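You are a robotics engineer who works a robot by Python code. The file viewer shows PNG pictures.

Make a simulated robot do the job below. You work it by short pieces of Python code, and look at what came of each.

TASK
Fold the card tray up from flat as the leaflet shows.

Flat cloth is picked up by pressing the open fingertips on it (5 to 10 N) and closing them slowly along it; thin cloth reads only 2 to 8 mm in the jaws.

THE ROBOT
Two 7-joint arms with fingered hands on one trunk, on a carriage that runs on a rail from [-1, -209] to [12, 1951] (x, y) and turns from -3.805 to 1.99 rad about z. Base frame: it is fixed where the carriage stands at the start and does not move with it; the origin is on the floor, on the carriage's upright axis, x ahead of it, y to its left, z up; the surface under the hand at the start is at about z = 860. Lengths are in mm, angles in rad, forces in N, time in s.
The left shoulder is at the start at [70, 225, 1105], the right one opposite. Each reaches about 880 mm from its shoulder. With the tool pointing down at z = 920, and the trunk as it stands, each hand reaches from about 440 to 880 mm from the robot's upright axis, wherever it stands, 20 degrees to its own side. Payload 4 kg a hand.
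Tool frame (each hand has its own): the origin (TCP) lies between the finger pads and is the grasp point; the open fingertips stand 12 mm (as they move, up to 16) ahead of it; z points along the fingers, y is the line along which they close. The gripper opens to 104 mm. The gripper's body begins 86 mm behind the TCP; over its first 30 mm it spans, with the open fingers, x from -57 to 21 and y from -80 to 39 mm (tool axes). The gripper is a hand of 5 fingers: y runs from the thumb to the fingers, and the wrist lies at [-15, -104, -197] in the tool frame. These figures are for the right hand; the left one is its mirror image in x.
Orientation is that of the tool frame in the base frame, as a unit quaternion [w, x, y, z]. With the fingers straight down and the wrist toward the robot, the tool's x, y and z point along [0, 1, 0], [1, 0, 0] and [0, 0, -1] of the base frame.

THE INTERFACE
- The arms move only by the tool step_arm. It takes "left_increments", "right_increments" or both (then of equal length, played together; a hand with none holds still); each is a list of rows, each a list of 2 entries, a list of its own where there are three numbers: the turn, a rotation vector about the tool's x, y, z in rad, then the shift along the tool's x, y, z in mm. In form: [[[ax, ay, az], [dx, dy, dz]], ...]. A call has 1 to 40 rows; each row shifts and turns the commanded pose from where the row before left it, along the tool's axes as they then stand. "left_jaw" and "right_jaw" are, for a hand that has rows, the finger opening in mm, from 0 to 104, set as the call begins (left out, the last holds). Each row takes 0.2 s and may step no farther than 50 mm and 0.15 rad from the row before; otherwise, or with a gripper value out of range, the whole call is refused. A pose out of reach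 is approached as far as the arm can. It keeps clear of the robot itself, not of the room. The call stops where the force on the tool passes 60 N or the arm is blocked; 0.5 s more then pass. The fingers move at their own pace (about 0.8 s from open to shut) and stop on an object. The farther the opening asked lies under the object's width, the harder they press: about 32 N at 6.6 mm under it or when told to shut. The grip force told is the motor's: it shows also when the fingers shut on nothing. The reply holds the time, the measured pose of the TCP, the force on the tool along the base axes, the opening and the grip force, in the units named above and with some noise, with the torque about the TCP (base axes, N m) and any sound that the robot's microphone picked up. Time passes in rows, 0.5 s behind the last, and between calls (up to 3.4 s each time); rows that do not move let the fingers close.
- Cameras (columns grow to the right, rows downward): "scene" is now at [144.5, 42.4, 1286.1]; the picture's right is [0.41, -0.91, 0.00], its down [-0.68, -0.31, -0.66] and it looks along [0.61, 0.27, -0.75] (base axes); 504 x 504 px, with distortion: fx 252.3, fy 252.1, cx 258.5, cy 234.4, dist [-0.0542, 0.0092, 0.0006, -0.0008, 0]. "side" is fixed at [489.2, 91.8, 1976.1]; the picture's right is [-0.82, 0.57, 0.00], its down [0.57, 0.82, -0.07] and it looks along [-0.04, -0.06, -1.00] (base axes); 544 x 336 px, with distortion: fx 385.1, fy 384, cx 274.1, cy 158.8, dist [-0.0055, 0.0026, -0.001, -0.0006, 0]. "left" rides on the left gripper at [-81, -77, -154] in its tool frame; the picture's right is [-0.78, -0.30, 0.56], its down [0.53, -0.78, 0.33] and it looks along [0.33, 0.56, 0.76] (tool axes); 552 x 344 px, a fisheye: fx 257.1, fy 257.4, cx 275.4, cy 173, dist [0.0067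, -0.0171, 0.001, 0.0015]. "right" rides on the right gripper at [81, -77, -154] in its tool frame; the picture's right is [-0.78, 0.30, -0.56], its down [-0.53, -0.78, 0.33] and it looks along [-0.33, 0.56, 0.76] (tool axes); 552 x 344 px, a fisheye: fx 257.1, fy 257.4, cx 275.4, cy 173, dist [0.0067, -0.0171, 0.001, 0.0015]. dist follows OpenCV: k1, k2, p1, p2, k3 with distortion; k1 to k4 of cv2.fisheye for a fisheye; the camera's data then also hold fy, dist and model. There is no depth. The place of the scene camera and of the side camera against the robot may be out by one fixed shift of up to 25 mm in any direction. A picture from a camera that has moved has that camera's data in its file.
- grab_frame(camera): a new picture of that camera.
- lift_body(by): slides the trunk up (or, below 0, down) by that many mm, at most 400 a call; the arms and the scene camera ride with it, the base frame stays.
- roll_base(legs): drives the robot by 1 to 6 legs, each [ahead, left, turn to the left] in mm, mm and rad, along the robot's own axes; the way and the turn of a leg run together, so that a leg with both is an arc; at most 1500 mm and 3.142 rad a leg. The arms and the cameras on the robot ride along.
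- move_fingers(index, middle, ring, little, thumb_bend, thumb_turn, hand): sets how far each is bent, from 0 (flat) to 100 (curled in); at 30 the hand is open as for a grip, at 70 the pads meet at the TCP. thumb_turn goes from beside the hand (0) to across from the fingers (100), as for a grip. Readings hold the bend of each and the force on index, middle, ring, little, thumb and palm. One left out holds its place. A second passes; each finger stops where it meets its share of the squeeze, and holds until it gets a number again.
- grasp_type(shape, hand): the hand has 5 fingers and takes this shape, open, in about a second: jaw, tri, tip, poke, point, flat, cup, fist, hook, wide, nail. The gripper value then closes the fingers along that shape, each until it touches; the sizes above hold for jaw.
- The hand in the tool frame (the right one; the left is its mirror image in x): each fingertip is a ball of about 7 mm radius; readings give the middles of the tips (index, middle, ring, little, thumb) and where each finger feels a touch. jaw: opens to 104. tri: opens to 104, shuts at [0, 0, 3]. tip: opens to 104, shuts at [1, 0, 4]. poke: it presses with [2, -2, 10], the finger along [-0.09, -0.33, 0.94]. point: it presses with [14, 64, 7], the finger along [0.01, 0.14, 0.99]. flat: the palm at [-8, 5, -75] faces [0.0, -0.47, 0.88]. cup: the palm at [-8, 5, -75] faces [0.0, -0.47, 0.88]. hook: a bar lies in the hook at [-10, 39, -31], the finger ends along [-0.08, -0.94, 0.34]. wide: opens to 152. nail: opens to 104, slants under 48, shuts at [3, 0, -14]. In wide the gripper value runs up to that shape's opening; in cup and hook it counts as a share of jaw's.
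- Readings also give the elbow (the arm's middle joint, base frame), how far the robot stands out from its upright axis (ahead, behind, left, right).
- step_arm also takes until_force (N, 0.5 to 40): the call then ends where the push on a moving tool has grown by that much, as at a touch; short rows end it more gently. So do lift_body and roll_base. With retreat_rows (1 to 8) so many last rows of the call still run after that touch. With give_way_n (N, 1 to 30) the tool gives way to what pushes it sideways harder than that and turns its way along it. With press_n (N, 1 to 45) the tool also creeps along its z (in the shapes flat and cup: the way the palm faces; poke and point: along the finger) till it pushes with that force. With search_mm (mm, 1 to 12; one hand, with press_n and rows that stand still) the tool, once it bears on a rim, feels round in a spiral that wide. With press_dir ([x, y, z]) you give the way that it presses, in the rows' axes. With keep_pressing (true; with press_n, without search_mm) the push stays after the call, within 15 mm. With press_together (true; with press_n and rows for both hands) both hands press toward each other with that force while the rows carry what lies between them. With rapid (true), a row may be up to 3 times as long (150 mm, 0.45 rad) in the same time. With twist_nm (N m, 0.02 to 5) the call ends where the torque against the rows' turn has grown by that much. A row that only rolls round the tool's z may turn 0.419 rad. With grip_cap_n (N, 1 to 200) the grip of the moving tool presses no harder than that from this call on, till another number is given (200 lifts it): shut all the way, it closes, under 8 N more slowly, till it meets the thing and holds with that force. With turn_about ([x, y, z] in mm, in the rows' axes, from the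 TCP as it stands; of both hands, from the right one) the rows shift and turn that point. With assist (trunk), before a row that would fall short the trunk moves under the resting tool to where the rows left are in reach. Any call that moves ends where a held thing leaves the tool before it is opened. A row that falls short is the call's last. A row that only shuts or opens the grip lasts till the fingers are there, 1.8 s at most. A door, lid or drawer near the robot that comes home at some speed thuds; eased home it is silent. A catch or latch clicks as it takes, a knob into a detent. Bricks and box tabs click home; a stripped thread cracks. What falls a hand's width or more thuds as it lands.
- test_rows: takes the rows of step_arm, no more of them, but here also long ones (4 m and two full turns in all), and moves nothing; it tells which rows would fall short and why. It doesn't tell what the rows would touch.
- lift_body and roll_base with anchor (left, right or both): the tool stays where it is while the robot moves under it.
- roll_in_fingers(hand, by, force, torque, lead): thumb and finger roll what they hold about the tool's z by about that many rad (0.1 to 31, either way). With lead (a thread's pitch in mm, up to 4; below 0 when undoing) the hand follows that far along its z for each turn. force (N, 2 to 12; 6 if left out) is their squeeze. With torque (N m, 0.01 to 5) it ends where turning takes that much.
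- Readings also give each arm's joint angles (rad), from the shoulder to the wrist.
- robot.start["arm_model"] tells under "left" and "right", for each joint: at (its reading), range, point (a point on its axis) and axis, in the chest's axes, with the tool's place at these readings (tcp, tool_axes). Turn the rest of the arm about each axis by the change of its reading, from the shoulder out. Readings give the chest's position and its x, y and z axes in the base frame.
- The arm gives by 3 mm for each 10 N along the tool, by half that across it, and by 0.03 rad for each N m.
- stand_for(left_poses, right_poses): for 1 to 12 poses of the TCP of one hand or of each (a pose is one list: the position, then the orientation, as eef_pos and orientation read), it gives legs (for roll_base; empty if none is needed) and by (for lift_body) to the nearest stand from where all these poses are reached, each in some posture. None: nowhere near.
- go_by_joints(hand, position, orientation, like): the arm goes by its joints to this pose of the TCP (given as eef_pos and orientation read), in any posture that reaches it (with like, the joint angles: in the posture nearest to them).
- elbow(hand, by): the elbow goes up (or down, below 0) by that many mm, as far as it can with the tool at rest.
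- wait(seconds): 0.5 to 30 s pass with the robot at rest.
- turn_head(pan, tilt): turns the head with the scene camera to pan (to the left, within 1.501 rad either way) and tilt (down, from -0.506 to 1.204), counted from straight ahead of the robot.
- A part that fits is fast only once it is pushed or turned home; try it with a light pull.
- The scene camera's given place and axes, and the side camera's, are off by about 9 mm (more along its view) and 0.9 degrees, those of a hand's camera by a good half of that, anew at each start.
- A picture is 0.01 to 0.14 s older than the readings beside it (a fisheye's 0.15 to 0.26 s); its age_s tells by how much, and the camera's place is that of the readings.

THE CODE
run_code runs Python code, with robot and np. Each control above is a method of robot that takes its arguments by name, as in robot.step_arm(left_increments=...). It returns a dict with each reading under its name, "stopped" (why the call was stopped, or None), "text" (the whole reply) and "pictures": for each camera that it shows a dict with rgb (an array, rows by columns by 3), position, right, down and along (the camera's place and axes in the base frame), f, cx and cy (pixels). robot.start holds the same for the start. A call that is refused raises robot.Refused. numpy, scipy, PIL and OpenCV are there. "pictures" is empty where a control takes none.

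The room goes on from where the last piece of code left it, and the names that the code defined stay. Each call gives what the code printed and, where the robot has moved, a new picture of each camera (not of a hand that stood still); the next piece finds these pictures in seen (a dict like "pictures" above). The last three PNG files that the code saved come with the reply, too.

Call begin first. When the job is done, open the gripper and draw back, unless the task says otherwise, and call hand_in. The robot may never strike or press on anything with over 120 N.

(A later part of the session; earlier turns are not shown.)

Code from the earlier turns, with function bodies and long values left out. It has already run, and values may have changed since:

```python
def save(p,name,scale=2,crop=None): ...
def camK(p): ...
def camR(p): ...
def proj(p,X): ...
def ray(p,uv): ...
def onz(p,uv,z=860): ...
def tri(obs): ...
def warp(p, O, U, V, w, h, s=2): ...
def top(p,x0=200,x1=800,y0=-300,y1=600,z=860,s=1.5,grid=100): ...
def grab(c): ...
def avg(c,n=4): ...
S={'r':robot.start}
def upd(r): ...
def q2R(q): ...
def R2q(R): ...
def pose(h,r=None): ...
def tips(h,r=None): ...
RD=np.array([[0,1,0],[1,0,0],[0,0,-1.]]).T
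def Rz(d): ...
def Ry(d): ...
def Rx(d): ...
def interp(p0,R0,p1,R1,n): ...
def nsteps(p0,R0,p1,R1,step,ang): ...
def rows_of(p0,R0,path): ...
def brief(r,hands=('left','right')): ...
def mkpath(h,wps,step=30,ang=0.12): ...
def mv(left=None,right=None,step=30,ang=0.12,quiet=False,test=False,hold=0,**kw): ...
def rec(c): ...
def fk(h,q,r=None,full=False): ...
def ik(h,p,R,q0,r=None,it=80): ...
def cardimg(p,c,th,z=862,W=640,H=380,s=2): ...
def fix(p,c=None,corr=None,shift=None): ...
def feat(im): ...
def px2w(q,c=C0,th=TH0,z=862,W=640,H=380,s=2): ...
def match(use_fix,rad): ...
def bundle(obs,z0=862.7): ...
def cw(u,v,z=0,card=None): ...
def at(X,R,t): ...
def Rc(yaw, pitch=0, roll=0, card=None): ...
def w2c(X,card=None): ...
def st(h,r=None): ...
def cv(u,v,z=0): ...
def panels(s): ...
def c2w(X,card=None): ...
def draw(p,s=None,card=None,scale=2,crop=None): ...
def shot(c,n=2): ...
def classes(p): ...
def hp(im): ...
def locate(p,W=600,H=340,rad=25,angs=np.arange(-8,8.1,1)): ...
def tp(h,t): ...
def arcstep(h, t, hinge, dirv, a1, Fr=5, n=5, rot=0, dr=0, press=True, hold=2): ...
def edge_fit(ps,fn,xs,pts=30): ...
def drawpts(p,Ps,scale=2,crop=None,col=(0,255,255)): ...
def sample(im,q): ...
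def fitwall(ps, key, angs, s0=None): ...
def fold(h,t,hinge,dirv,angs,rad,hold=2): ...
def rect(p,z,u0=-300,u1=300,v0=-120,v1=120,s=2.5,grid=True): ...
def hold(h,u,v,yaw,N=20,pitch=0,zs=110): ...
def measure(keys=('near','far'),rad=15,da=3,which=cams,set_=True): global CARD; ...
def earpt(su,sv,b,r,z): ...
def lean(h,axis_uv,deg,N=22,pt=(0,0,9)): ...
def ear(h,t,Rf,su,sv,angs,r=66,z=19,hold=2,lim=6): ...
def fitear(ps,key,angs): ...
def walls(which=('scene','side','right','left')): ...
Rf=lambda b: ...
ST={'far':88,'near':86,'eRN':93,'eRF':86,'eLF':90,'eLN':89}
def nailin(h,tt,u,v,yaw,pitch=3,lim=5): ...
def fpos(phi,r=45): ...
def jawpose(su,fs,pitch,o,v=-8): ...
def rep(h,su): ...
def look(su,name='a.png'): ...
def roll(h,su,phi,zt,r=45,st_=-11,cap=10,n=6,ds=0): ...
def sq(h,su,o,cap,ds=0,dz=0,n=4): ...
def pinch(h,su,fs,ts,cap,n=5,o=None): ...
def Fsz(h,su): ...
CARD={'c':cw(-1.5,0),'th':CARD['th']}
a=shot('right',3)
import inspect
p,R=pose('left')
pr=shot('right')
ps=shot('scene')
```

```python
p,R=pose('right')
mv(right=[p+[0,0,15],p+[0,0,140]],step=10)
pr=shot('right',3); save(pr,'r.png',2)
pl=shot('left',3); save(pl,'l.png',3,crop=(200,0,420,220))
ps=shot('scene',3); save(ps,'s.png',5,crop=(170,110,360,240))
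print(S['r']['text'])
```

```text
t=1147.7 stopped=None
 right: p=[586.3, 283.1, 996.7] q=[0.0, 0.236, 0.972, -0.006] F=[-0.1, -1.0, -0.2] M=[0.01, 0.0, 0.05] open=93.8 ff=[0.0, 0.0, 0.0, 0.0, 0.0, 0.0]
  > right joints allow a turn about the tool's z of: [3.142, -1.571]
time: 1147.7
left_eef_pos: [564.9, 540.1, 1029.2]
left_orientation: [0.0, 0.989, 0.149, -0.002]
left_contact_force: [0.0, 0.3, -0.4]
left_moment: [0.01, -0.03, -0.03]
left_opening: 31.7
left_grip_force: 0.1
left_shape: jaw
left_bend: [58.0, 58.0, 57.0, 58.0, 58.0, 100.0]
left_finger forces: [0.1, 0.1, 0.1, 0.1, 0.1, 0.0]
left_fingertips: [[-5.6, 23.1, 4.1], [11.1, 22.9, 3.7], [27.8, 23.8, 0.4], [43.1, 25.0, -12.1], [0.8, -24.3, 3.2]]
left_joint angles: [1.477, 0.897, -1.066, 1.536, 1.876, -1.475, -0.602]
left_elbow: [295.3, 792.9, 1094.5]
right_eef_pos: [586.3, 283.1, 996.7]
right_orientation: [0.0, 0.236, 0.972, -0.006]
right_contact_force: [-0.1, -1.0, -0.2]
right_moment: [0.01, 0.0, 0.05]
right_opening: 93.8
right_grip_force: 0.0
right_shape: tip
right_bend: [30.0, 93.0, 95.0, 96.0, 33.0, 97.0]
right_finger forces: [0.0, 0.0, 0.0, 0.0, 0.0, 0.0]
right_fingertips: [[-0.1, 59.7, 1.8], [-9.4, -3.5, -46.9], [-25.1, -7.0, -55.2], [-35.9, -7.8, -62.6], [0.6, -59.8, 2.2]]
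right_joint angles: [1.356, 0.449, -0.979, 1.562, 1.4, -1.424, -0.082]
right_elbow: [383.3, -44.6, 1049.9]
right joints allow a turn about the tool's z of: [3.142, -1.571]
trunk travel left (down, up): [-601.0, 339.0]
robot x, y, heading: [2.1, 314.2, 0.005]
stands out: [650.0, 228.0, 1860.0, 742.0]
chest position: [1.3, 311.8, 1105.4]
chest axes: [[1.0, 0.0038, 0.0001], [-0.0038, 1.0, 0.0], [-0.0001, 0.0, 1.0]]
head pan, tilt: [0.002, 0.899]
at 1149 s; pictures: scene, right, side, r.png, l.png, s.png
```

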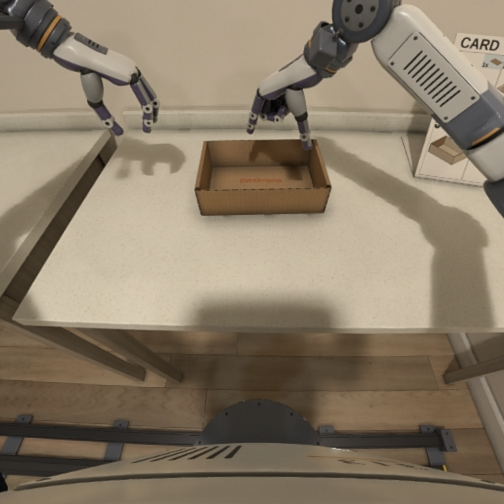

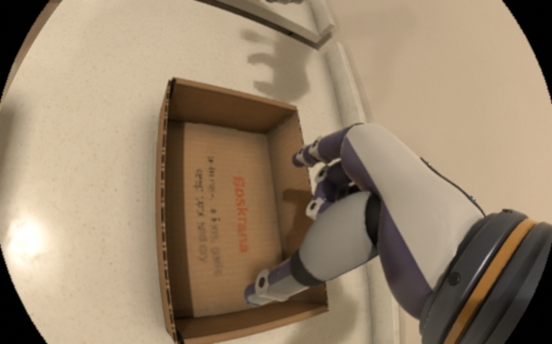

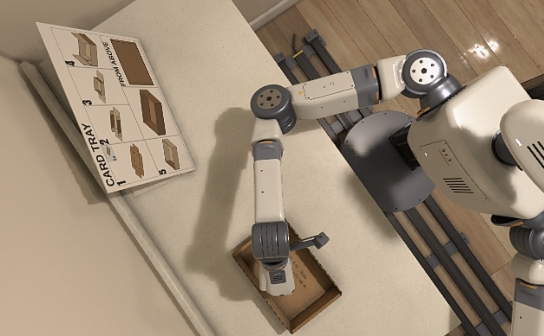

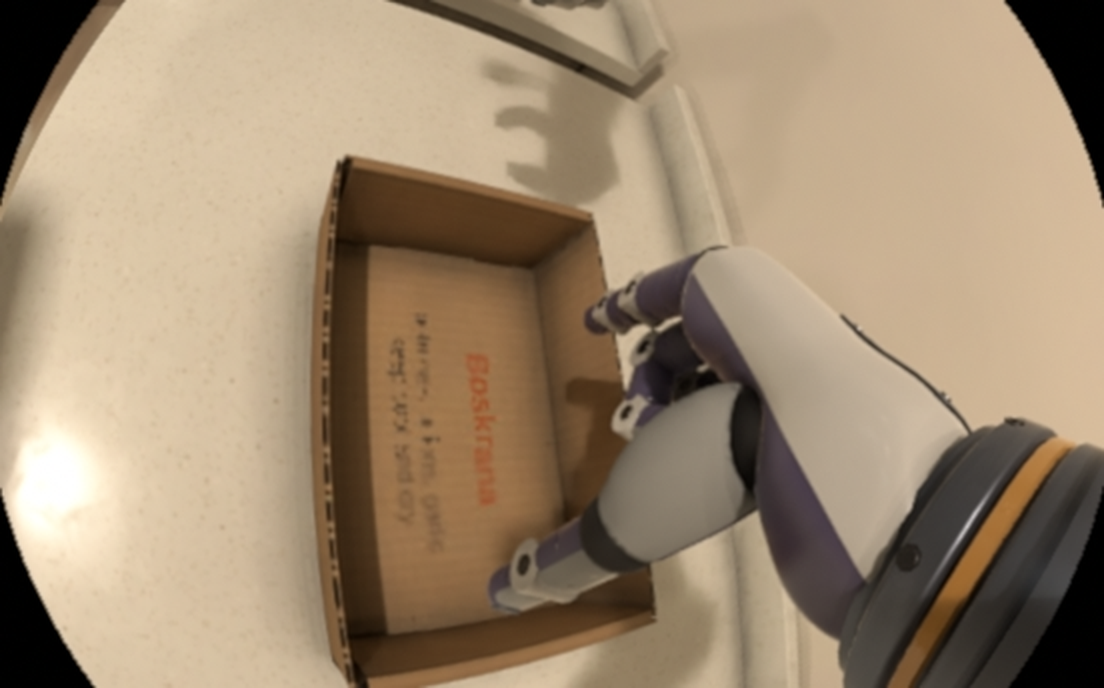

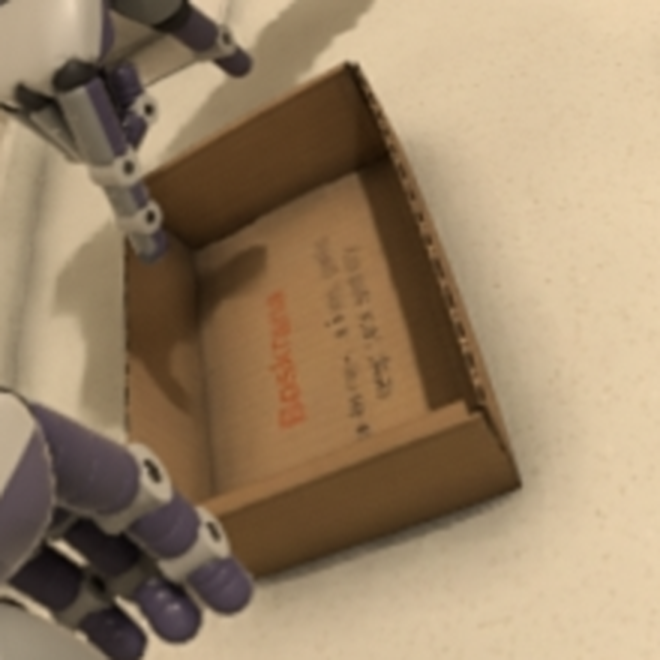

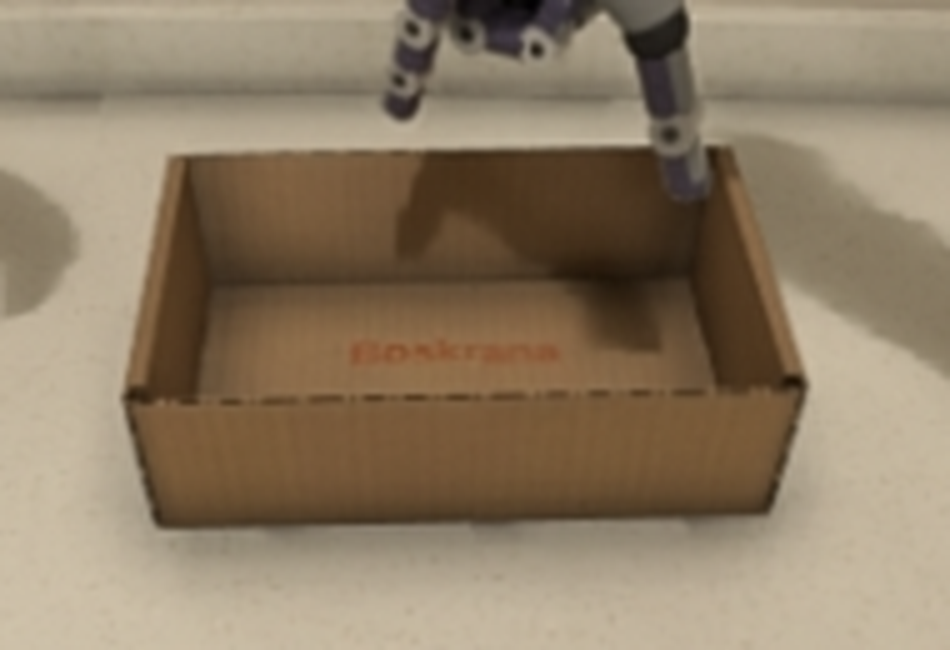

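```python
mv(right=[(cw(60,-30,190),Rc(150)),(cw(190,-100,200),Rc(150))],step=20,right_jaw=104)
mv(left=[(cw(-230,-80,190),Rc(15))],step=20,left_jaw=104)
upd(robot.wait(seconds=15))
print(S['r']['text'])
try:
    print(measure())
except Exception as e: print('measure',e)
pr=shot('right',3); save(pr,'r.png',2)
pl=shot('left',3); save(pl,'l.png',2)
ps=shot('side',3); save(ps,'s.png',6,crop=(220,205,360,336))
```

```text
t=1153.8 stopped=None
 right: p=[501.4, 119.0, 1058.8] q=[-0.001, 0.237, 0.971, -0.003] F=[-0.1, 0.6, -0.5] M=[0.0, 0.02, 0.03] open=93.8 ff=[0.0, 0.1, 0.0, 0.1, 0.0, 0.0]
  > right joints allow a turn about the tool's z of: [3.491, -2.618]
t=1156.0 stopped=None
 left: p=[499.6, 538.9, 1051.3] q=[0.0, 0.988, 0.153, 0.003] F=[0.1, 0.1, -0.4] M=[0.01, 0.01, -0.01] open=98.7 ff=[0.0, 0.0, 0.1, 0.1, 0.1, 0.1]
  > left joints allow a turn about the tool's z of: [2.443, -3.665]
time: 1171.0
left_eef_pos: [499.8, 538.9, 1051.1]
left_orientation: [0.0, 0.988, 0.153, 0.002]
left_contact_force: [0.0, -0.4, -0.5]
left_mean force: [0.0, -0.05, -0.06]
left_moment: [0.0, 0.01, 0.03]
left_opening: 98.7
left_grip_force: 0.1
left_shape: jaw
left_bend: [30.0, 30.0, 30.0, 30.0, 34.0, 97.0]
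left_finger forces: [0.0, 0.0, 0.0, 0.0, 0.0, 0.1]
left_fingertips: [[-6.5, 57.8, 3.0], [10.7, 57.8, 4.0], [27.3, 59.2, -0.2], [43.1, 57.1, -19.3], [0.2, -59.3, 2.3]]
left_joint angles: [1.471, 1.03, -1.007, 1.784, 1.923, -1.473, -0.459]
left_elbow: [259.6, 819.9, 1098.6]
right_eef_pos: [500.5, 119.2, 1058.9]
right_orientation: [-0.001, 0.237, 0.971, -0.003]
right_contact_force: [-0.1, 0.5, -0.1]
right_mean force: [0.08, 0.0, 0.01]
right_moment: [-0.01, -0.01, 0.04]
right_opening: 93.8
right_grip_force: 0.0
right_shape: tip
right_bend: [30.0, 93.0, 95.0, 96.0, 33.0, 97.0]
right_finger forces: [0.0, 0.0, 0.0, 0.1, 0.0, 0.0]
right_fingertips: [[-0.1, 59.7, 1.8], [-9.4, -3.5, -46.9], [-25.1, -7.0, -55.2], [-35.9, -7.8, -62.6], [0.6, -59.8, 2.2]]
right_joint angles: [1.309, 0.897, -0.74, 1.866, 1.698, -1.581, -0.147]
right_elbow: [294.0, -171.0, 1063.9]
trunk travel left (down, up): [-601.0, 339.0]
robot x, y, heading: [2.1, 314.2, 0.005]
stands out: [565.0, 228.0, 1860.0, 742.0]
chest position: [1.9, 310.9, 1108.5]
chest axes: [[1.0, 0.0038, 0.0], [-0.0038, 1.0, 0.0], [0.0, 0.0, 1.0]]
head pan, tilt: [0.002, 0.899]
left 0.29 -87.28 [591.77 310.4 ] [('near', 88.5, 6.7), ('far', 88.5, 1.6)]
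right 0.47 -87.78 [594.8  309.52] [('near', 87.0, 5.4), ('far', 88.0, 1.8)]
scene 0.24 -87.78 [597.52 316.63] [('near', 85.5, 4.1), ('far', 90.0, 2.4)]
side 0.45 -87.78 [592.84 308.45] [('near', 88.0, 3.8), ('far', 87.5, 5.8)]
{'c': array([593.81, 309.16, 860.  ]), 'th': -87.74939772355629}
{'left': {'position': array([ 397.55,  579.63, 1206.81]), 'right': array([-0.83,  0.05, -0.55]), 'down': array([ 0.27,  0.91, -0.33]), 'along': array([ 0.48, -0.42, -0.77]), 'f': 257.1, 'cx': 275.4, 'cy': 173.0, 'fy': 257.4, 'dist': array([ 0.01, -0.02,  0.  ,  0.  ]), 'model': 'fisheye', 'age_s': 0.192, 'rgb': array([[[0, 0, 0],
        [0, 0, 0],
        [0, 0, 0],
        ...,
        [0, 0, 0],
        [0, 0, 0],
        [0, 0, 0]],

       [[0, 0, 0],
        [0, 0, 0],
        [0, 0, 0],
        ...,
        [0, 0, 0],
        [0, 0, 0],
        [1, 1, 1]],

       [[0, 0, 0],
        [0, 0, 0],
        [0, 0, 0],
        ...,
        [0, 0, 0],
        [0, 0, 0],
        [0, 0, 2]],

       ...,

       [[0, 0, 0],
        [0, 0, 0],
        [0, 0, 0],
        ...,
        [0, 0, 0],
        [0, 0, 0],
        [0, 0, 0]],

       [[0, 0, 0],
        [0, 0, 0],
        [0, 0, 0],
        ...,
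        [0, 0, 0],
        [2, 1, 2],
        [0, 0, 0]],

       [[0, 0, 1],
        [0, 0, 0],
        [0, 0, 2],
        ...,
        [1, 1, 1],
        [0, 0, 0],
        [0, 0, 2]]], shape=(344, 552, 3), dtype=uint8), 'cam': 'left'}, 'right': {'position': array([ 389.58,   85.31, 1213.03]), 'right': array([ 0.83, -0.09,  0.55]), 'down': array([ 0.12, -0.94, -0.33]), 'along': array([ 0.55,  0.33, -0.77]), 'f': 257.1, 'cx': 275.4, 'cy': 173.0, 'fy': 257.4, 'dist': array([ 0.01, -0.02,  0.  ,  0.  ]), 'model': 'fisheye', 'age_s': 0.161, 'rgb': array([[[0, 0, 0],
        [0, 0, 0],
        [0, 0, 0],
        ...,
        [0, 1, 1],
        [0, 1, 1],
        [0, 0, 0]],

       [[0, 0, 0],
        [0, 0, 0],
        [0, 0, 0],
        ...,
        [0, 0, 0],
        [0, 0, 0],
        [0, 0, 0]],

       [[0, 0, 0],
        [1, 0, 0],
        [0, 0, 0],
        ...,
        [0, 0, 0],
        [0, 2, 1],
        [0, 1, 0]],

       ...,

       [[0, 0, 0],
        [0, 0, 0],
        [1, 0, 0],
        ...,
        [0, 0, 0],
        [0, 0, 0],
        [0, 0, 0]],

       [[0, 0, 0],
        [0, 0, 0],
        [0, 0, 0],
        ...,
        [0, 0, 0],
        [0, 0, 0],
        [0, 0, 0]],

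       [[0, 0, 0],
        [0, 0, 0],
        [0, 0, 0],
        ...,
        [0, 0, 0],
        [0, 0, 0],
        [0, 0, 0]]], shape=(344, 552, 3), dtype=uint8), 'cam': 'right'}, 'scene': {'position': array([ 151.62,  309.65, 1253.81]), 'right': array([ 0.01, -1.  , -0.  ]), 'down': array([-0.79, -0.01, -0.62]), 'along': array([ 0.62,  0.01, -0.79]), 'f': 252.3, 'cx': 258.5, 'cy': 234.4, 'fy': 252.1, 'dist': array([-0.05,  0.01,  0.  , -0.  ,  0.  ]), 'model': 'radial', 'age_s': 0.042, 'rgb': array([[[ 42,  38,  34],
        [ 41,  38,  35],
        [ 48,  46,  43],
        ...,
        [ 58,  56,  56],
        [ 56,  56,  55],
        [ 52,  52,  52]],

       [[ 40,  36,  34],
        [ 46,  44,  41],
        [ 54,  52,  50],
        ...,
        [ 58,  57,  56],
        [ 56,  55,  54],
        [ 56,  54,  54]],

       [[ 47,  44,  42],
        [ 52,  50,  48],
        [ 56,  54,  52],
        ...,
        [ 58,  57,  56],
        [ 56,  56,  55],
        [ 60,  58,  58]],

       ...,

       [[130, 116,  94],
        [131, 116,  94],
        [132, 116,  94],
        ...,
        [131, 116,  94],
        [132, 118,  95],
        [132, 118,  98]],

       [[132, 117,  94],
        [132, 115,  94],
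        [133, 116,  95],
        ...,
        [128, 114,  92],
        [130, 116,  94],
        [132, 118,  96]],

       [[132, 116,  94],
        [132, 116,  94],
        [132, 116,  94],
        ...,
        [129, 114,  92],
        [130, 116,  94],
        [132, 118,  94]]], shape=(504, 504, 3), dtype=uint8), 'cam': 'scene'}, 'side': {'position': array([ 486.44,   95.19, 1959.39]), 'right': array([-0.82,  0.57,  0.  ]), 'down': array([ 0.57,  0.82, -0.07]), 'along': array([-0.04, -0.05, -1.  ]), 'f': 385.1, 'cx': 274.1, 'cy': 158.8, 'fy': 384.0, 'dist': array([-0.01,  0.  , -0.  , -0.  ,  0.  ]), 'model': 'radial', 'age_s': 0.03, 'rgb': array([[[153, 134, 110],
        [152, 134, 110],
        [151, 133, 109],
        ...,
        [148, 116,  88],
        [148, 118,  90],
        [144, 112,  85]],

       [[152, 134, 110],
        [150, 133, 110],
        [152, 134, 110],
        ...,
        [142, 110,  83],
        [144, 114,  86],
        [146, 116,  88]],

       [[152, 134, 111],
        [152, 134, 110],
        [150, 134, 109],
        ...,
        [139, 108,  81],
        [138, 108,  81],
        [142, 110,  84]],

       ...,

       [[198, 176, 152],
        [198, 176, 151],
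        [198, 177, 151],
        ...,
        [162, 147, 128],
        [162, 148, 128],
        [162, 148, 128]],

       [[198, 177, 152],
        [198, 177, 151],
        [198, 176, 151],
        ...,
        [162, 148, 128],
        [162, 148, 128],
        [160, 147, 128]],

       [[200, 176, 152],
        [200, 178, 152],
        [198, 176, 151],
        ...,
        [162, 148, 128],
        [161, 147, 128],
        [161, 148, 128]]], shape=(336, 544, 3), dtype=uint8), 'cam': 'side'}}
at 1175 s; pictures: scene, right, left, side, r.png, l.png, s.png
```

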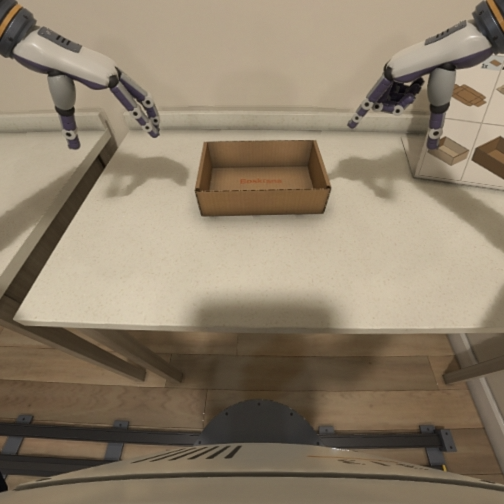

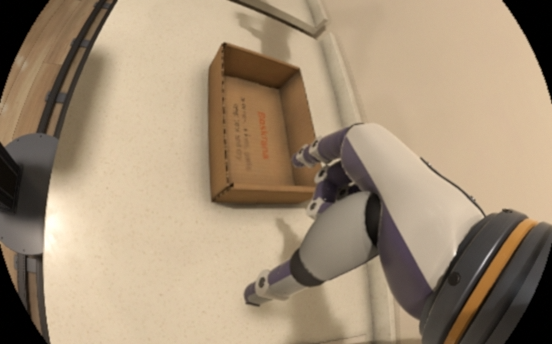

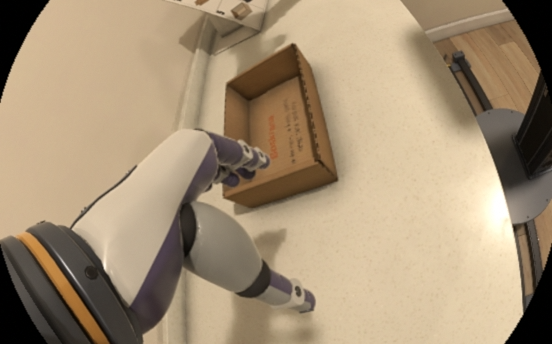

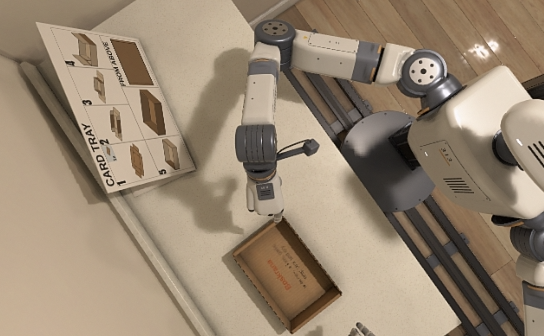

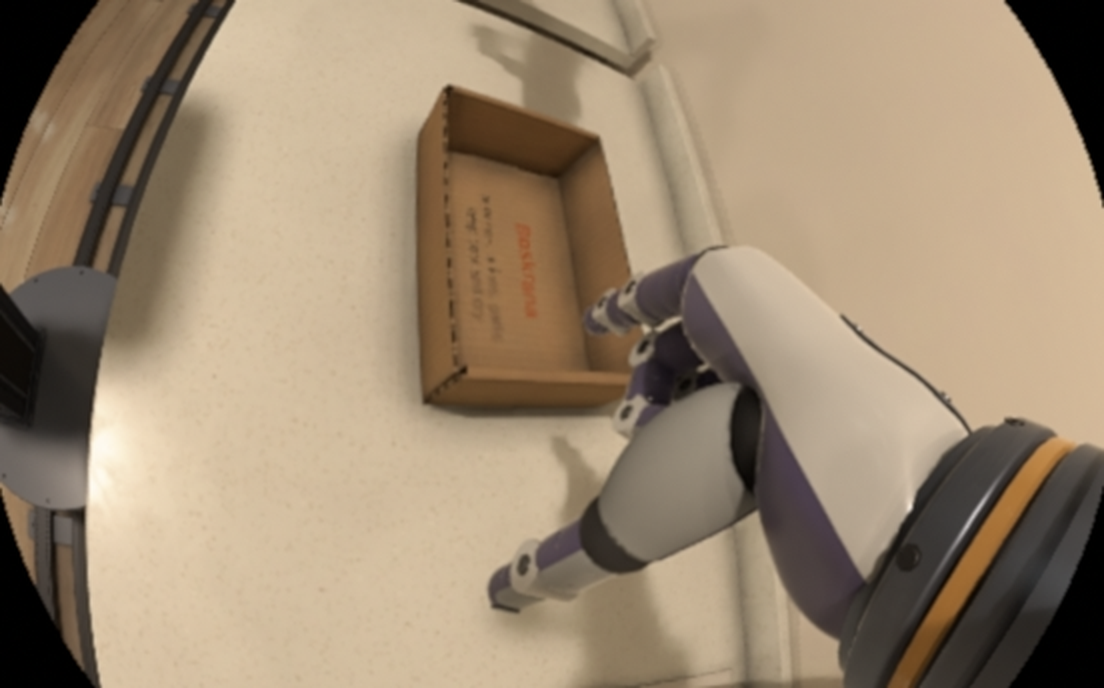

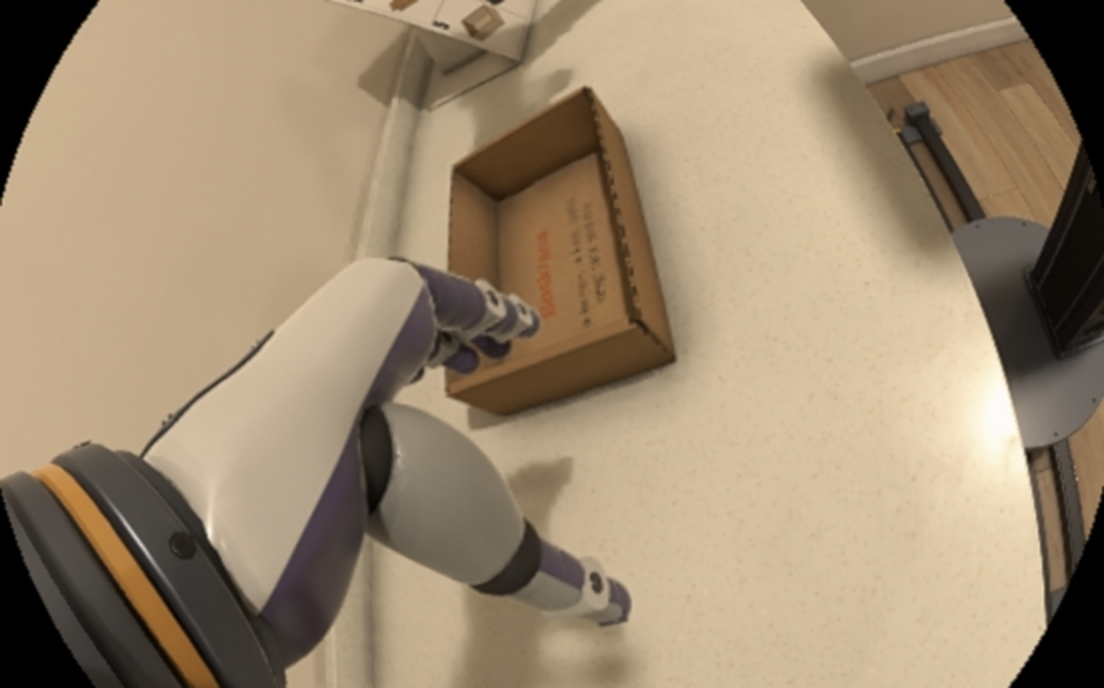

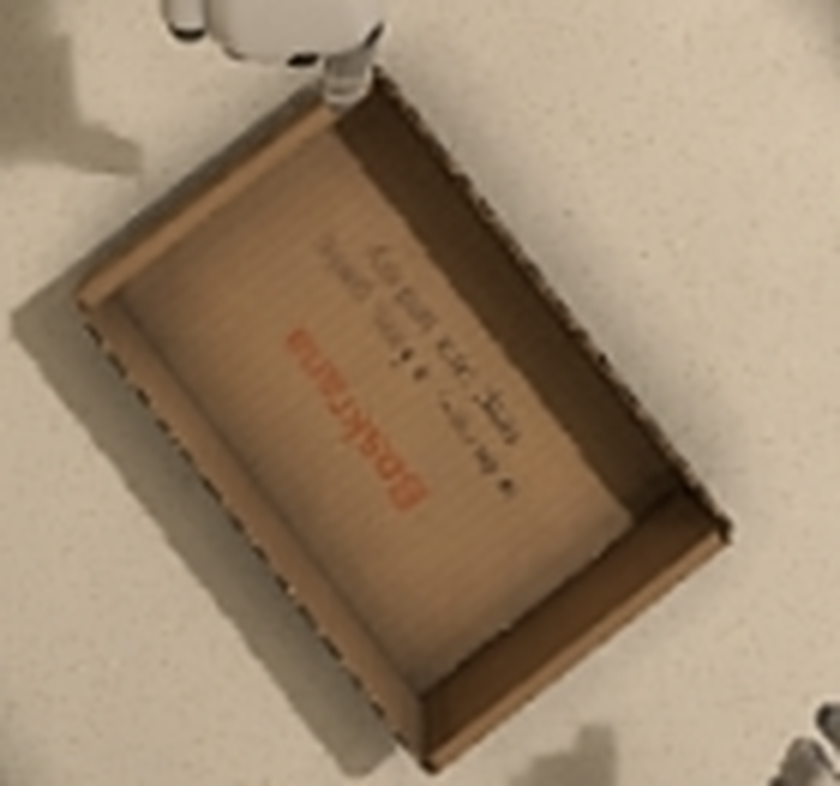

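```python
a=robot.start['pictures']['side']['rgb']; b=shot('side',3)['rgb']
save(np.hstack([a,b]),'cmp.png',1.6)
import cv2
ga=cv2.cvtColor(a[20:190,35:185],cv2.COLOR_RGB2GRAY).astype(np.float32); gb=cv2.cvtColor(b[20:190,35:185],cv2.COLOR_RGB2GRAY).astype(np.float32)
print('leaflet shift px',cv2.phaseCorrelate(ga,gb))
print(ST)
ps=shot('scene',6); save(ps,'s.png',6,crop=(180,125,345,230))
```

```text
leaflet shift px ((-0.04022057061399664, -0.03104459016797989), 0.8802227876098068)
{'far': 88, 'near': 86, 'eRN': 93, 'eRF': 86, 'eLF': 90, 'eLN': 89, 'endL': 65, 'inL': 33, 'endR': 90, 'inR': 180}
at 1178 s; pictures: cmp.png, s.png
```

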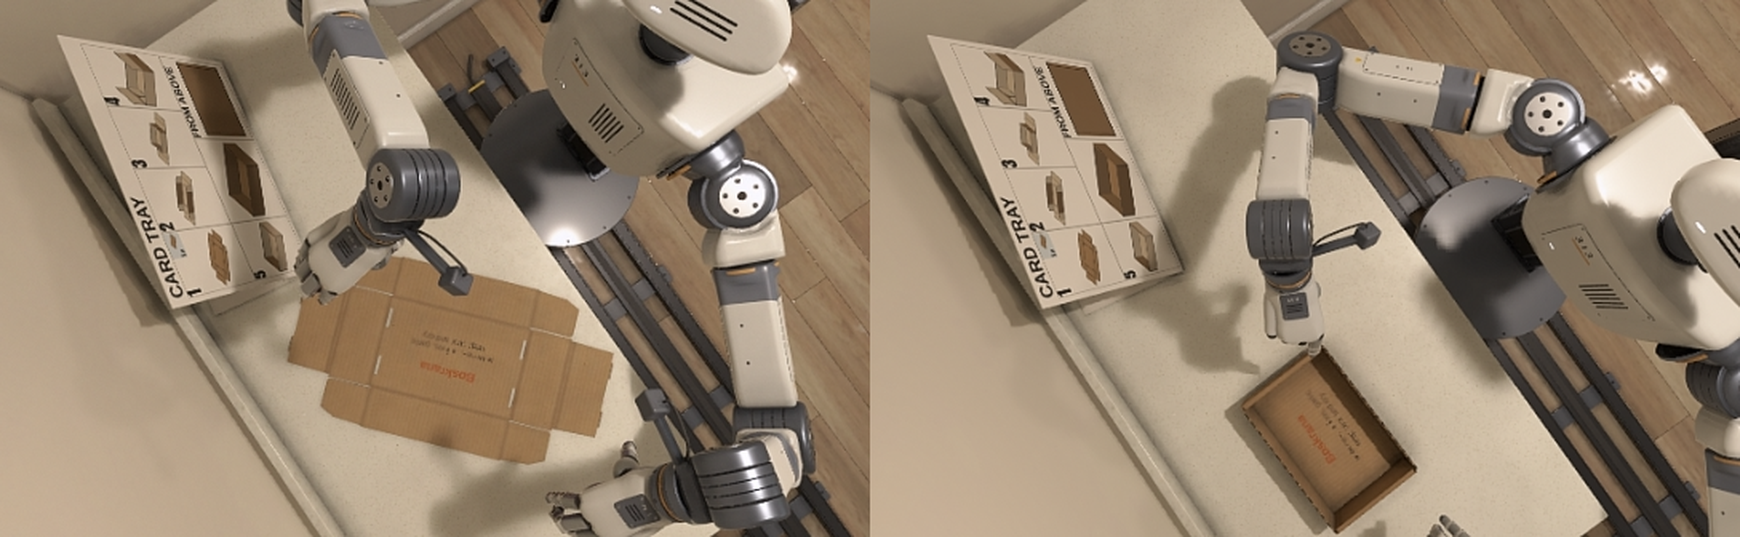

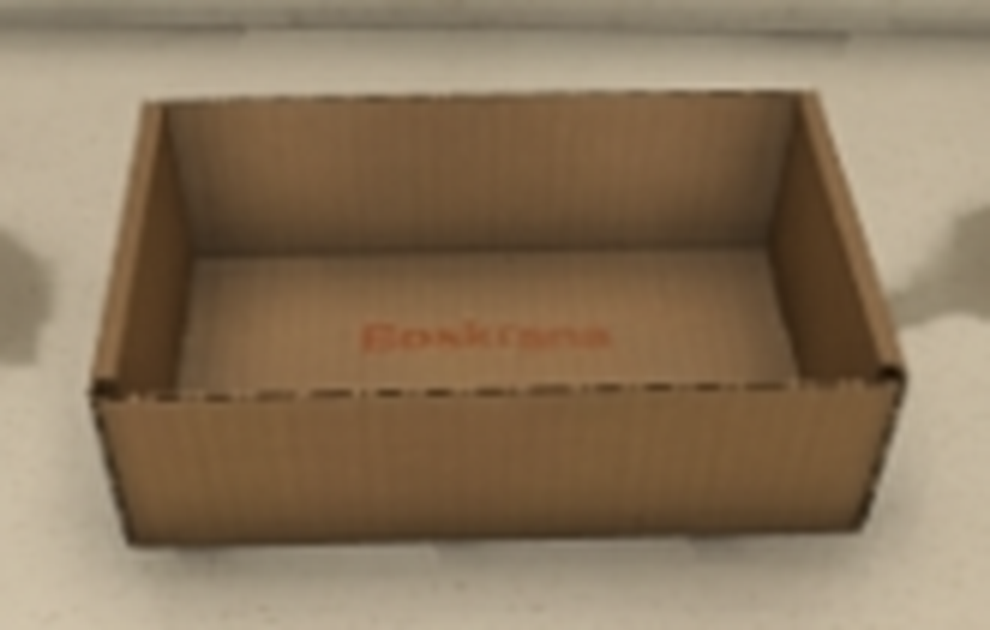

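```python
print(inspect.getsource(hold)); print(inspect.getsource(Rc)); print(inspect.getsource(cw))
p0=dict(robot.start['pictures']['side']); p0['cam']='side'; p0=fix(p0)
FL={k:0 for k in ST}
C0={'c':np.array([520.,187.,860.]),'th':-47.5}
save(draw(p0,FL,C0,scale=3,crop=(160,140,410,310)),'o.png',1)
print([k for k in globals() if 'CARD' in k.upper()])
```

```text
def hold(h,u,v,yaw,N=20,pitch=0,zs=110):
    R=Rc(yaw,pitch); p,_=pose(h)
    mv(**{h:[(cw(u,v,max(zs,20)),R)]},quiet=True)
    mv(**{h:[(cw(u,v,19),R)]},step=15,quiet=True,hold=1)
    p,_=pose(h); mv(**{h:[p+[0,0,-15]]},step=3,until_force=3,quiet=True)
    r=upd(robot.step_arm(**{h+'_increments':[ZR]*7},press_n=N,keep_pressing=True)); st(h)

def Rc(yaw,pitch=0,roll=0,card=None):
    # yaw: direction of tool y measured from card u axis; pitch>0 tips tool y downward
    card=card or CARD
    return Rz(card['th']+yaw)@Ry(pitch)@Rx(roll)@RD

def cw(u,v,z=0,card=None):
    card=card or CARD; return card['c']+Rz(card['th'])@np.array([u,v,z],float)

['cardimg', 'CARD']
at 1178 s; pictures: o.png
```

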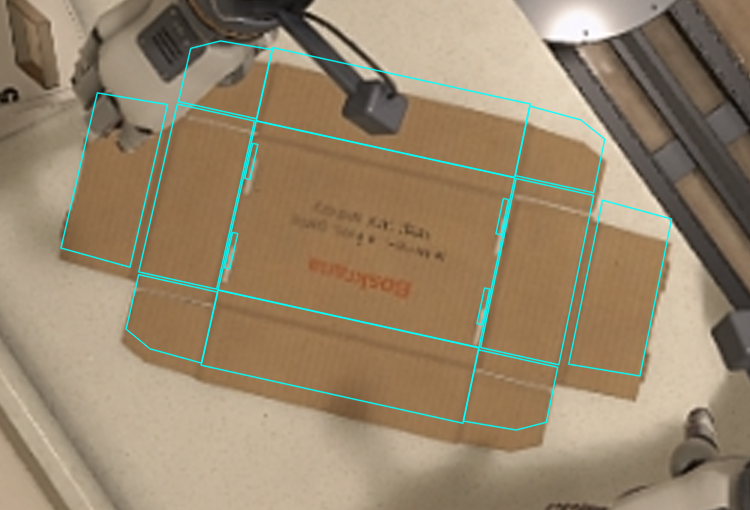

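```python
C0={'c':np.array([531.,200.,860.]),'th':-47.0}
pR,RR=pose('right')
wR=[(np.array([400.,-60.,1090.]),Rz(25)@RD)]
mv(right=wR,test=True)
mv(left=[(cw(0,0,130),Rc(5)),(cw(0,0,12),Rc(5)),(cw(0,0,12,C0),Rc(5,card=C0)),(cw(0,0,140,C0),Rc(5,card=C0))],test=True)
```

```text
every row is in reach
right fingertips at the last pose, as now bent (base frame): [[453.0, -37.0, 1088.0], [399.0, -71.0, 1136.0], [403.0, -87.0, 1144.0], [407.0, -98.0, 1151.0], [346.0, -86.0, 1087.0]]
every row is in reach
left fingertips at the last pose, as now bent (base frame): [[570.0, 156.0, 996.0], [582.0, 168.0, 995.0], [593.0, 179.0, 999.0], [602.0, 193.0, 1018.0], [487.0, 238.0, 997.0]]
at 1180 s; pictures: scene, side
```

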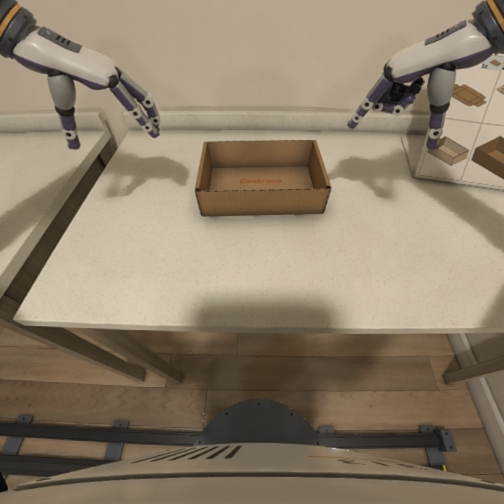

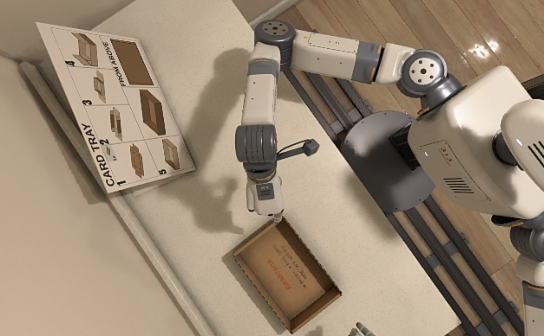

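```python
mv(right=wR,step=20)
upd(robot.grasp_type(shape='tip',hand='left'))
mv(left=[(cw(-100,-30,170),Rc(10))],step=20,quiet=True)
hold('left',0,0,5,N=5,zs=150)
print(S['r']['text'])
```

```text
t=1185.0 stopped=None
 right: p=[399.3, -60.8, 1089.0] q=[-0.001, 0.538, 0.843, 0.002] F=[-0.1, -1.7, -1.1] M=[0.02, -0.03, 0.0] open=93.8 ff=[0.0, 0.0, 0.0, 0.0, 0.0, 0.1]
  > right joints allow a turn about the tool's z of: [0.873, -1.396]
left tcp=[ 2.4 -1.2 12.2] idx=[56.6  3.9  9.9] thb=[-54.4  -5.8  10.4] F=[-0.1  0.2  4.1] ff=[4.2, 0.0, 0.0, 0.0, 2.0, 0.0] touch=[[-2.3, 56.6, 8.3], None, None, None, [-0.5, -56.7, 7.3]] 
time: 1195.3
left_eef_pos: [592.7, 306.7, 872.2]
left_orientation: [0.004, 0.998, 0.063, -0.001]
left_contact_force: [0.5, -1.1, 6.1]
left_mean force: [0.19, 0.13, 4.06]
left_still pressing with: 5
left_moment: [-0.11, -0.01, 0.0]
left_opening: 89.0
left_grip_force: 0.0
left_shape: tip
left_bend: [34.0, 93.0, 95.0, 96.0, 36.0, 97.0]
left_finger forces: [4.2, 0.0, 0.0, 0.0, 2.0, 0.0]
left_fingertips: [[0.4, 54.4, 2.7], [8.9, -4.3, -46.1], [24.8, -6.9, -55.4], [36.2, -7.9, -61.6], [0.4, -57.0, 1.4]]
left_touch: [[-2.3, 56.6, 8.3], -, -, -, [-0.5, -56.7, 7.3]]
left_joint angles: [1.29, 0.387, -1.239, 1.351, 1.62, -1.173, -0.599]
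left_elbow: [381.2, 646.9, 1022.1]
right_eef_pos: [399.7, -61.3, 1088.8]
right_orientation: [-0.001, 0.537, 0.843, 0.002]
right_contact_force: [1.0, 0.2, 0.9]
right_mean force: [0.06, -0.27, 0.09]
right_moment: [-0.01, 0.01, -0.04]
right_opening: 93.8
right_grip_force: 0.0
right_shape: tip
right_bend: [30.0, 93.0, 95.0, 96.0, 33.0, 97.0]
right_finger forces: [0.1, 0.0, 0.0, 0.0, 0.1, 0.0]
right_fingertips: [[-0.1, 59.7, 1.8], [-9.4, -3.5, -46.9], [-25.1, -7.0, -55.2], [-35.9, -7.8, -62.6], [0.6, -59.8, 2.2]]
right_joint angles: [1.194, 1.651, -0.595, 2.108, 1.854, -1.415, 0.119]
right_elbow: [65.7, -255.1, 1127.7]
left joints allow a turn about the tool's z of: [1.222, -3.491]
trunk travel left (down, up): [-603.0, 337.0]
robot x, y, heading: [2.1, 314.2, 0.005]
stands out: [656.0, 228.0, 1860.0, 742.0]
chest position: [1.7, 311.1, 1108.1]
chest axes: [[1.0, 0.0037, 0.0007], [-0.0037, 1.0, 0.0001], [-0.0007, -0.0001, 1.0]]
head pan, tilt: [0.002, 0.899]
at 1195 s; pictures: scene, right, left, side
```

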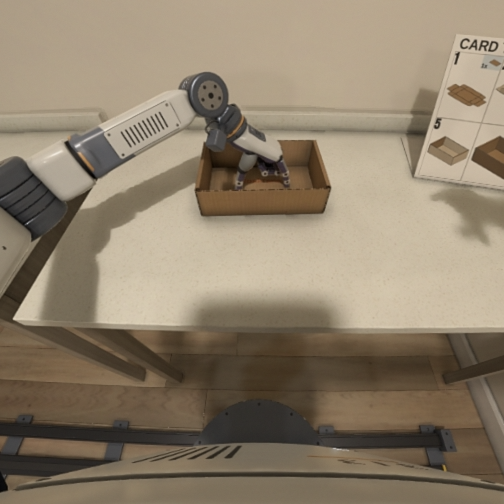

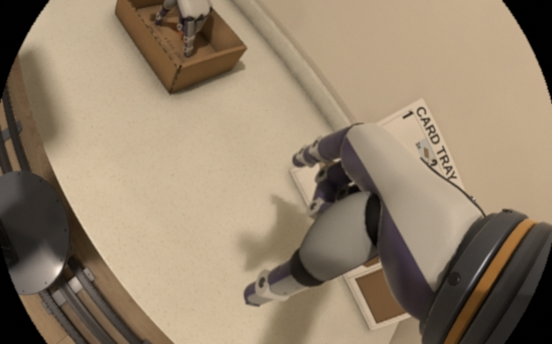

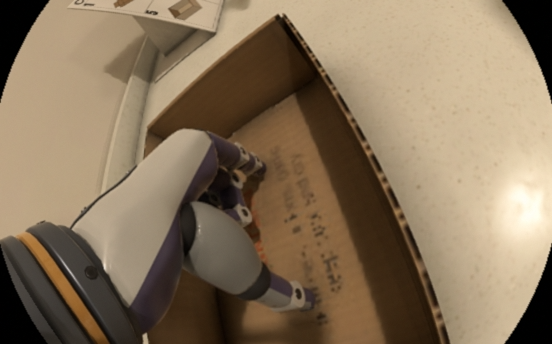

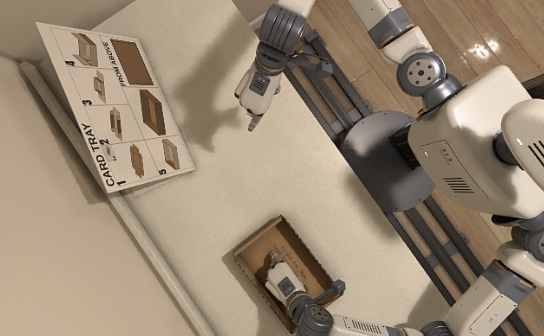

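```python
Cm={'c':(CARD['c']+C0['c'])/2,'th':(CARD['th']+C0['th'])/2}
mv(left=[(cw(2,-1,12.2,Cm),Rc(5,card=Cm))],step=4,ang=0.025,press_n=6,keep_pressing=True)
ST.update(far=88,near=88,endL=90,inL=180,endR=90,inR=180,eRN=90,eRF=90)
save(draw(shot('scene'),ST,Cm,scale=4,crop=(190,120,400,270)),'o.png',1)
```

```text
t=1201.1 stopped=None
 left: p=[565.3, 255.0, 874.3] q=[0.003, 0.971, 0.239, 0.003] F=[1.2, 4.1, 6.0] M=[-0.3, -0.15, 0.09] open=92.2 ff=[6.8, 0.1, 0.0, 0.0, 0.1, 0.0]
  > left_still pressing with: 6
  > left_touch: [[-2.5, 50.4, 11.1], -, -, -, -]
  > left joints allow a turn about the tool's z of: [1.745, -2.793]
at 1201 s; pictures: scene, left, side, o.png
```

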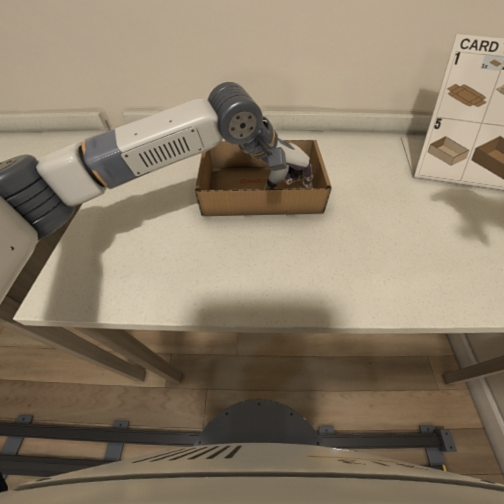

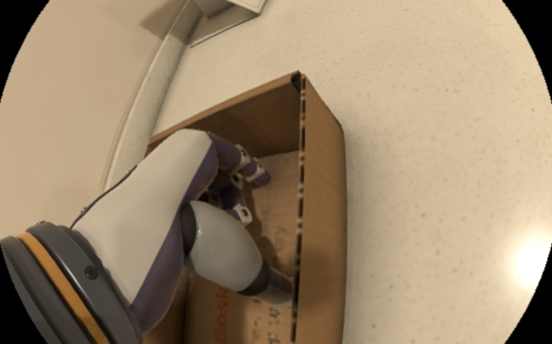

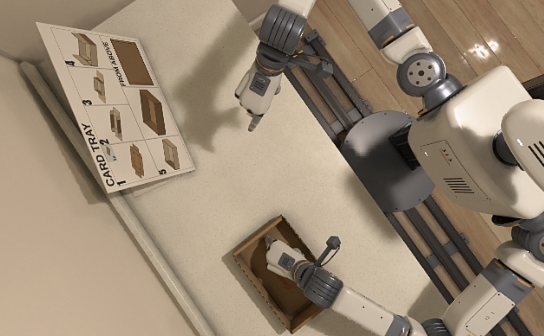

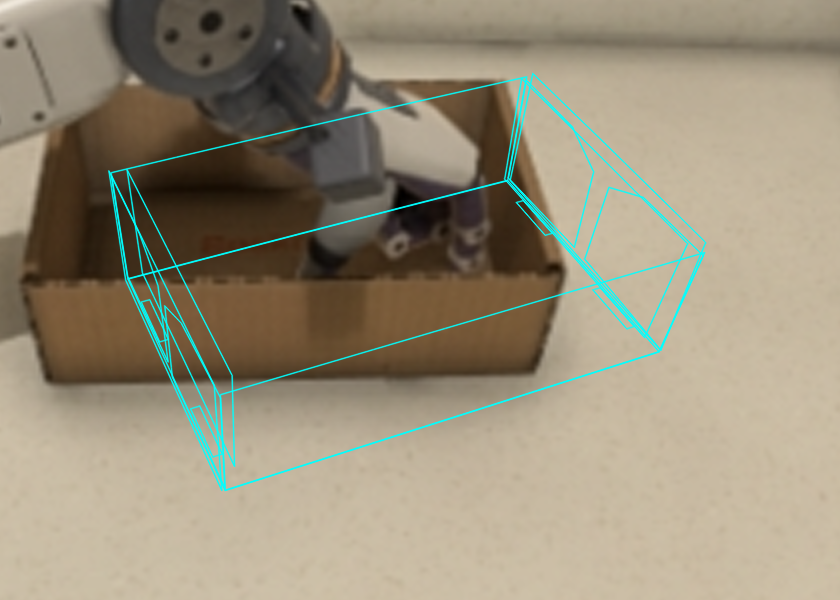

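```python
p,R=pose('left')
mv(left=[p+[0,0,12],p+[0,0,135]],step=10,quiet=True)
mv(left=[(cw(-124,0,150),Rc(0))],step=20,quiet=True)
upd(robot.grasp_type(shape='jaw',hand='left'))
mv(left=[(cw(-124,-8,120),Rc(0))],step=10,quiet=True,hold=5,left_jaw=36)
_=measure()
mv(left=[(cw(-124,-8,100),Rc(0))],step=10,quiet=True,hold=1)
mv(left=[(cw(-124,-8,36),Rc(0))],step=6,quiet=True,until_force=3)
rep('left',-1)
```

```text
left 0.24 -86.0 [591.61 312.02] [('near', 88.0, 4.1), ('far', 102.5, 1.8)]
right 0.33 -88.25 [589.81 309.04] [('near', 88.5, 3.1), ('far', 86.0, 2.1)]
scene 0.21 -87.75 [597.53 316.32] [('near', 85.5, 3.8), ('far', 101.5, 1.3)]
side 0.42 -87.5 [592.81 309.12] [('near', 88.0, 3.7), ('far', 87.5, 6.3)]
{'c': array([592.04, 309.18, 860.  ]), 'th': -87.6563270886185}
mid=[30.1 30.4] thb=[-20.9  30.9] Fs=-0.0 Fv=-0.4 Fz=-0.8 open=38.0 grip=0.0 ff=[0.1, 0.0, 0.1, 0.0, 0.1, 0.0]
at 1219 s; pictures: scene, left, side
```

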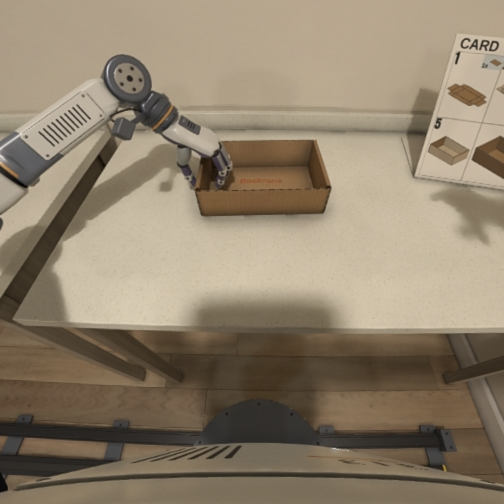

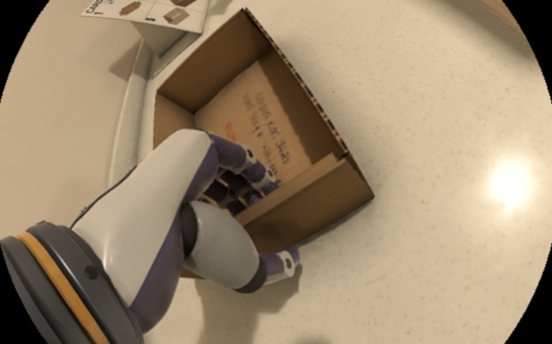

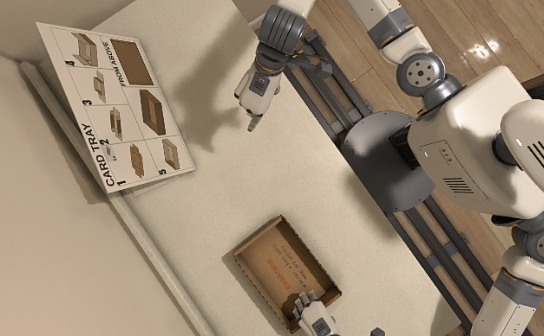

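```python
sq('left',-1,16,10,ds=-2)
sq('left',-1,3.5,10)
p,R=pose('left'); g=w2c(p); print(g)
Cm={'c':(CARD['c']+C0['c'])/2,'th':(CARD['th']+C0['th'])/2}
mv(left=[(cw(g[0],g[1],g[2]+1,Cm),Rc(0,card=Cm))],step=4,ang=0.02,until_force=6)
save(draw(shot('scene'),ST,Cm,scale=4,crop=(190,120,400,270)),'o.png',1)
```

```text
o=16 cap=10 mid=[16.7 31.6] thb=[-14.   32.9] Fs=0.2 Fv=-0.1 Fz=0.0 open=15.4 grip=0.0 ff=[0.1, 0.1, 0.1, 0.1, 0.0, 0.0] 
o=3.5 cap=10 mid=[11.  33.1] thb=[-8.5 34. ] Fs=0.1 Fv=-0.1 Fz=-0.1 open=8.4 grip=9.8 ff=[4.1, 1.4, 1.8, 0.1, 7.5, 0.1] 
    > left_touch: [[-6.2, 4.9, 4.1], [10.4, 4.7, 2.9], [28.0, 3.0, 0.9], -, [0.3, -4.1, 1.9]]
[-125.35  -10.42   35.9 ]
t=1231.7 stopped=None
 left: p=[503.5, 367.2, 896.1] q=[0.0, 0.981, 0.196, -0.002] F=[0.1, 0.6, -1.1] M=[0.02, 0.02, 0.03] open=7.8 ff=[4.5, 2.1, 1.3, 0.1, 8.2, 0.0]
  > left_touch: [[-7.4, 4.1, 4.1], [9.7, 3.8, 3.4], [27.0, 1.7, -1.8], -, [1.5, -4.6, 1.4]]
  > left joints allow a turn about the tool's z of: [2.967, -2.793]
at 1232 s; pictures: scene, left, side, o.png
```

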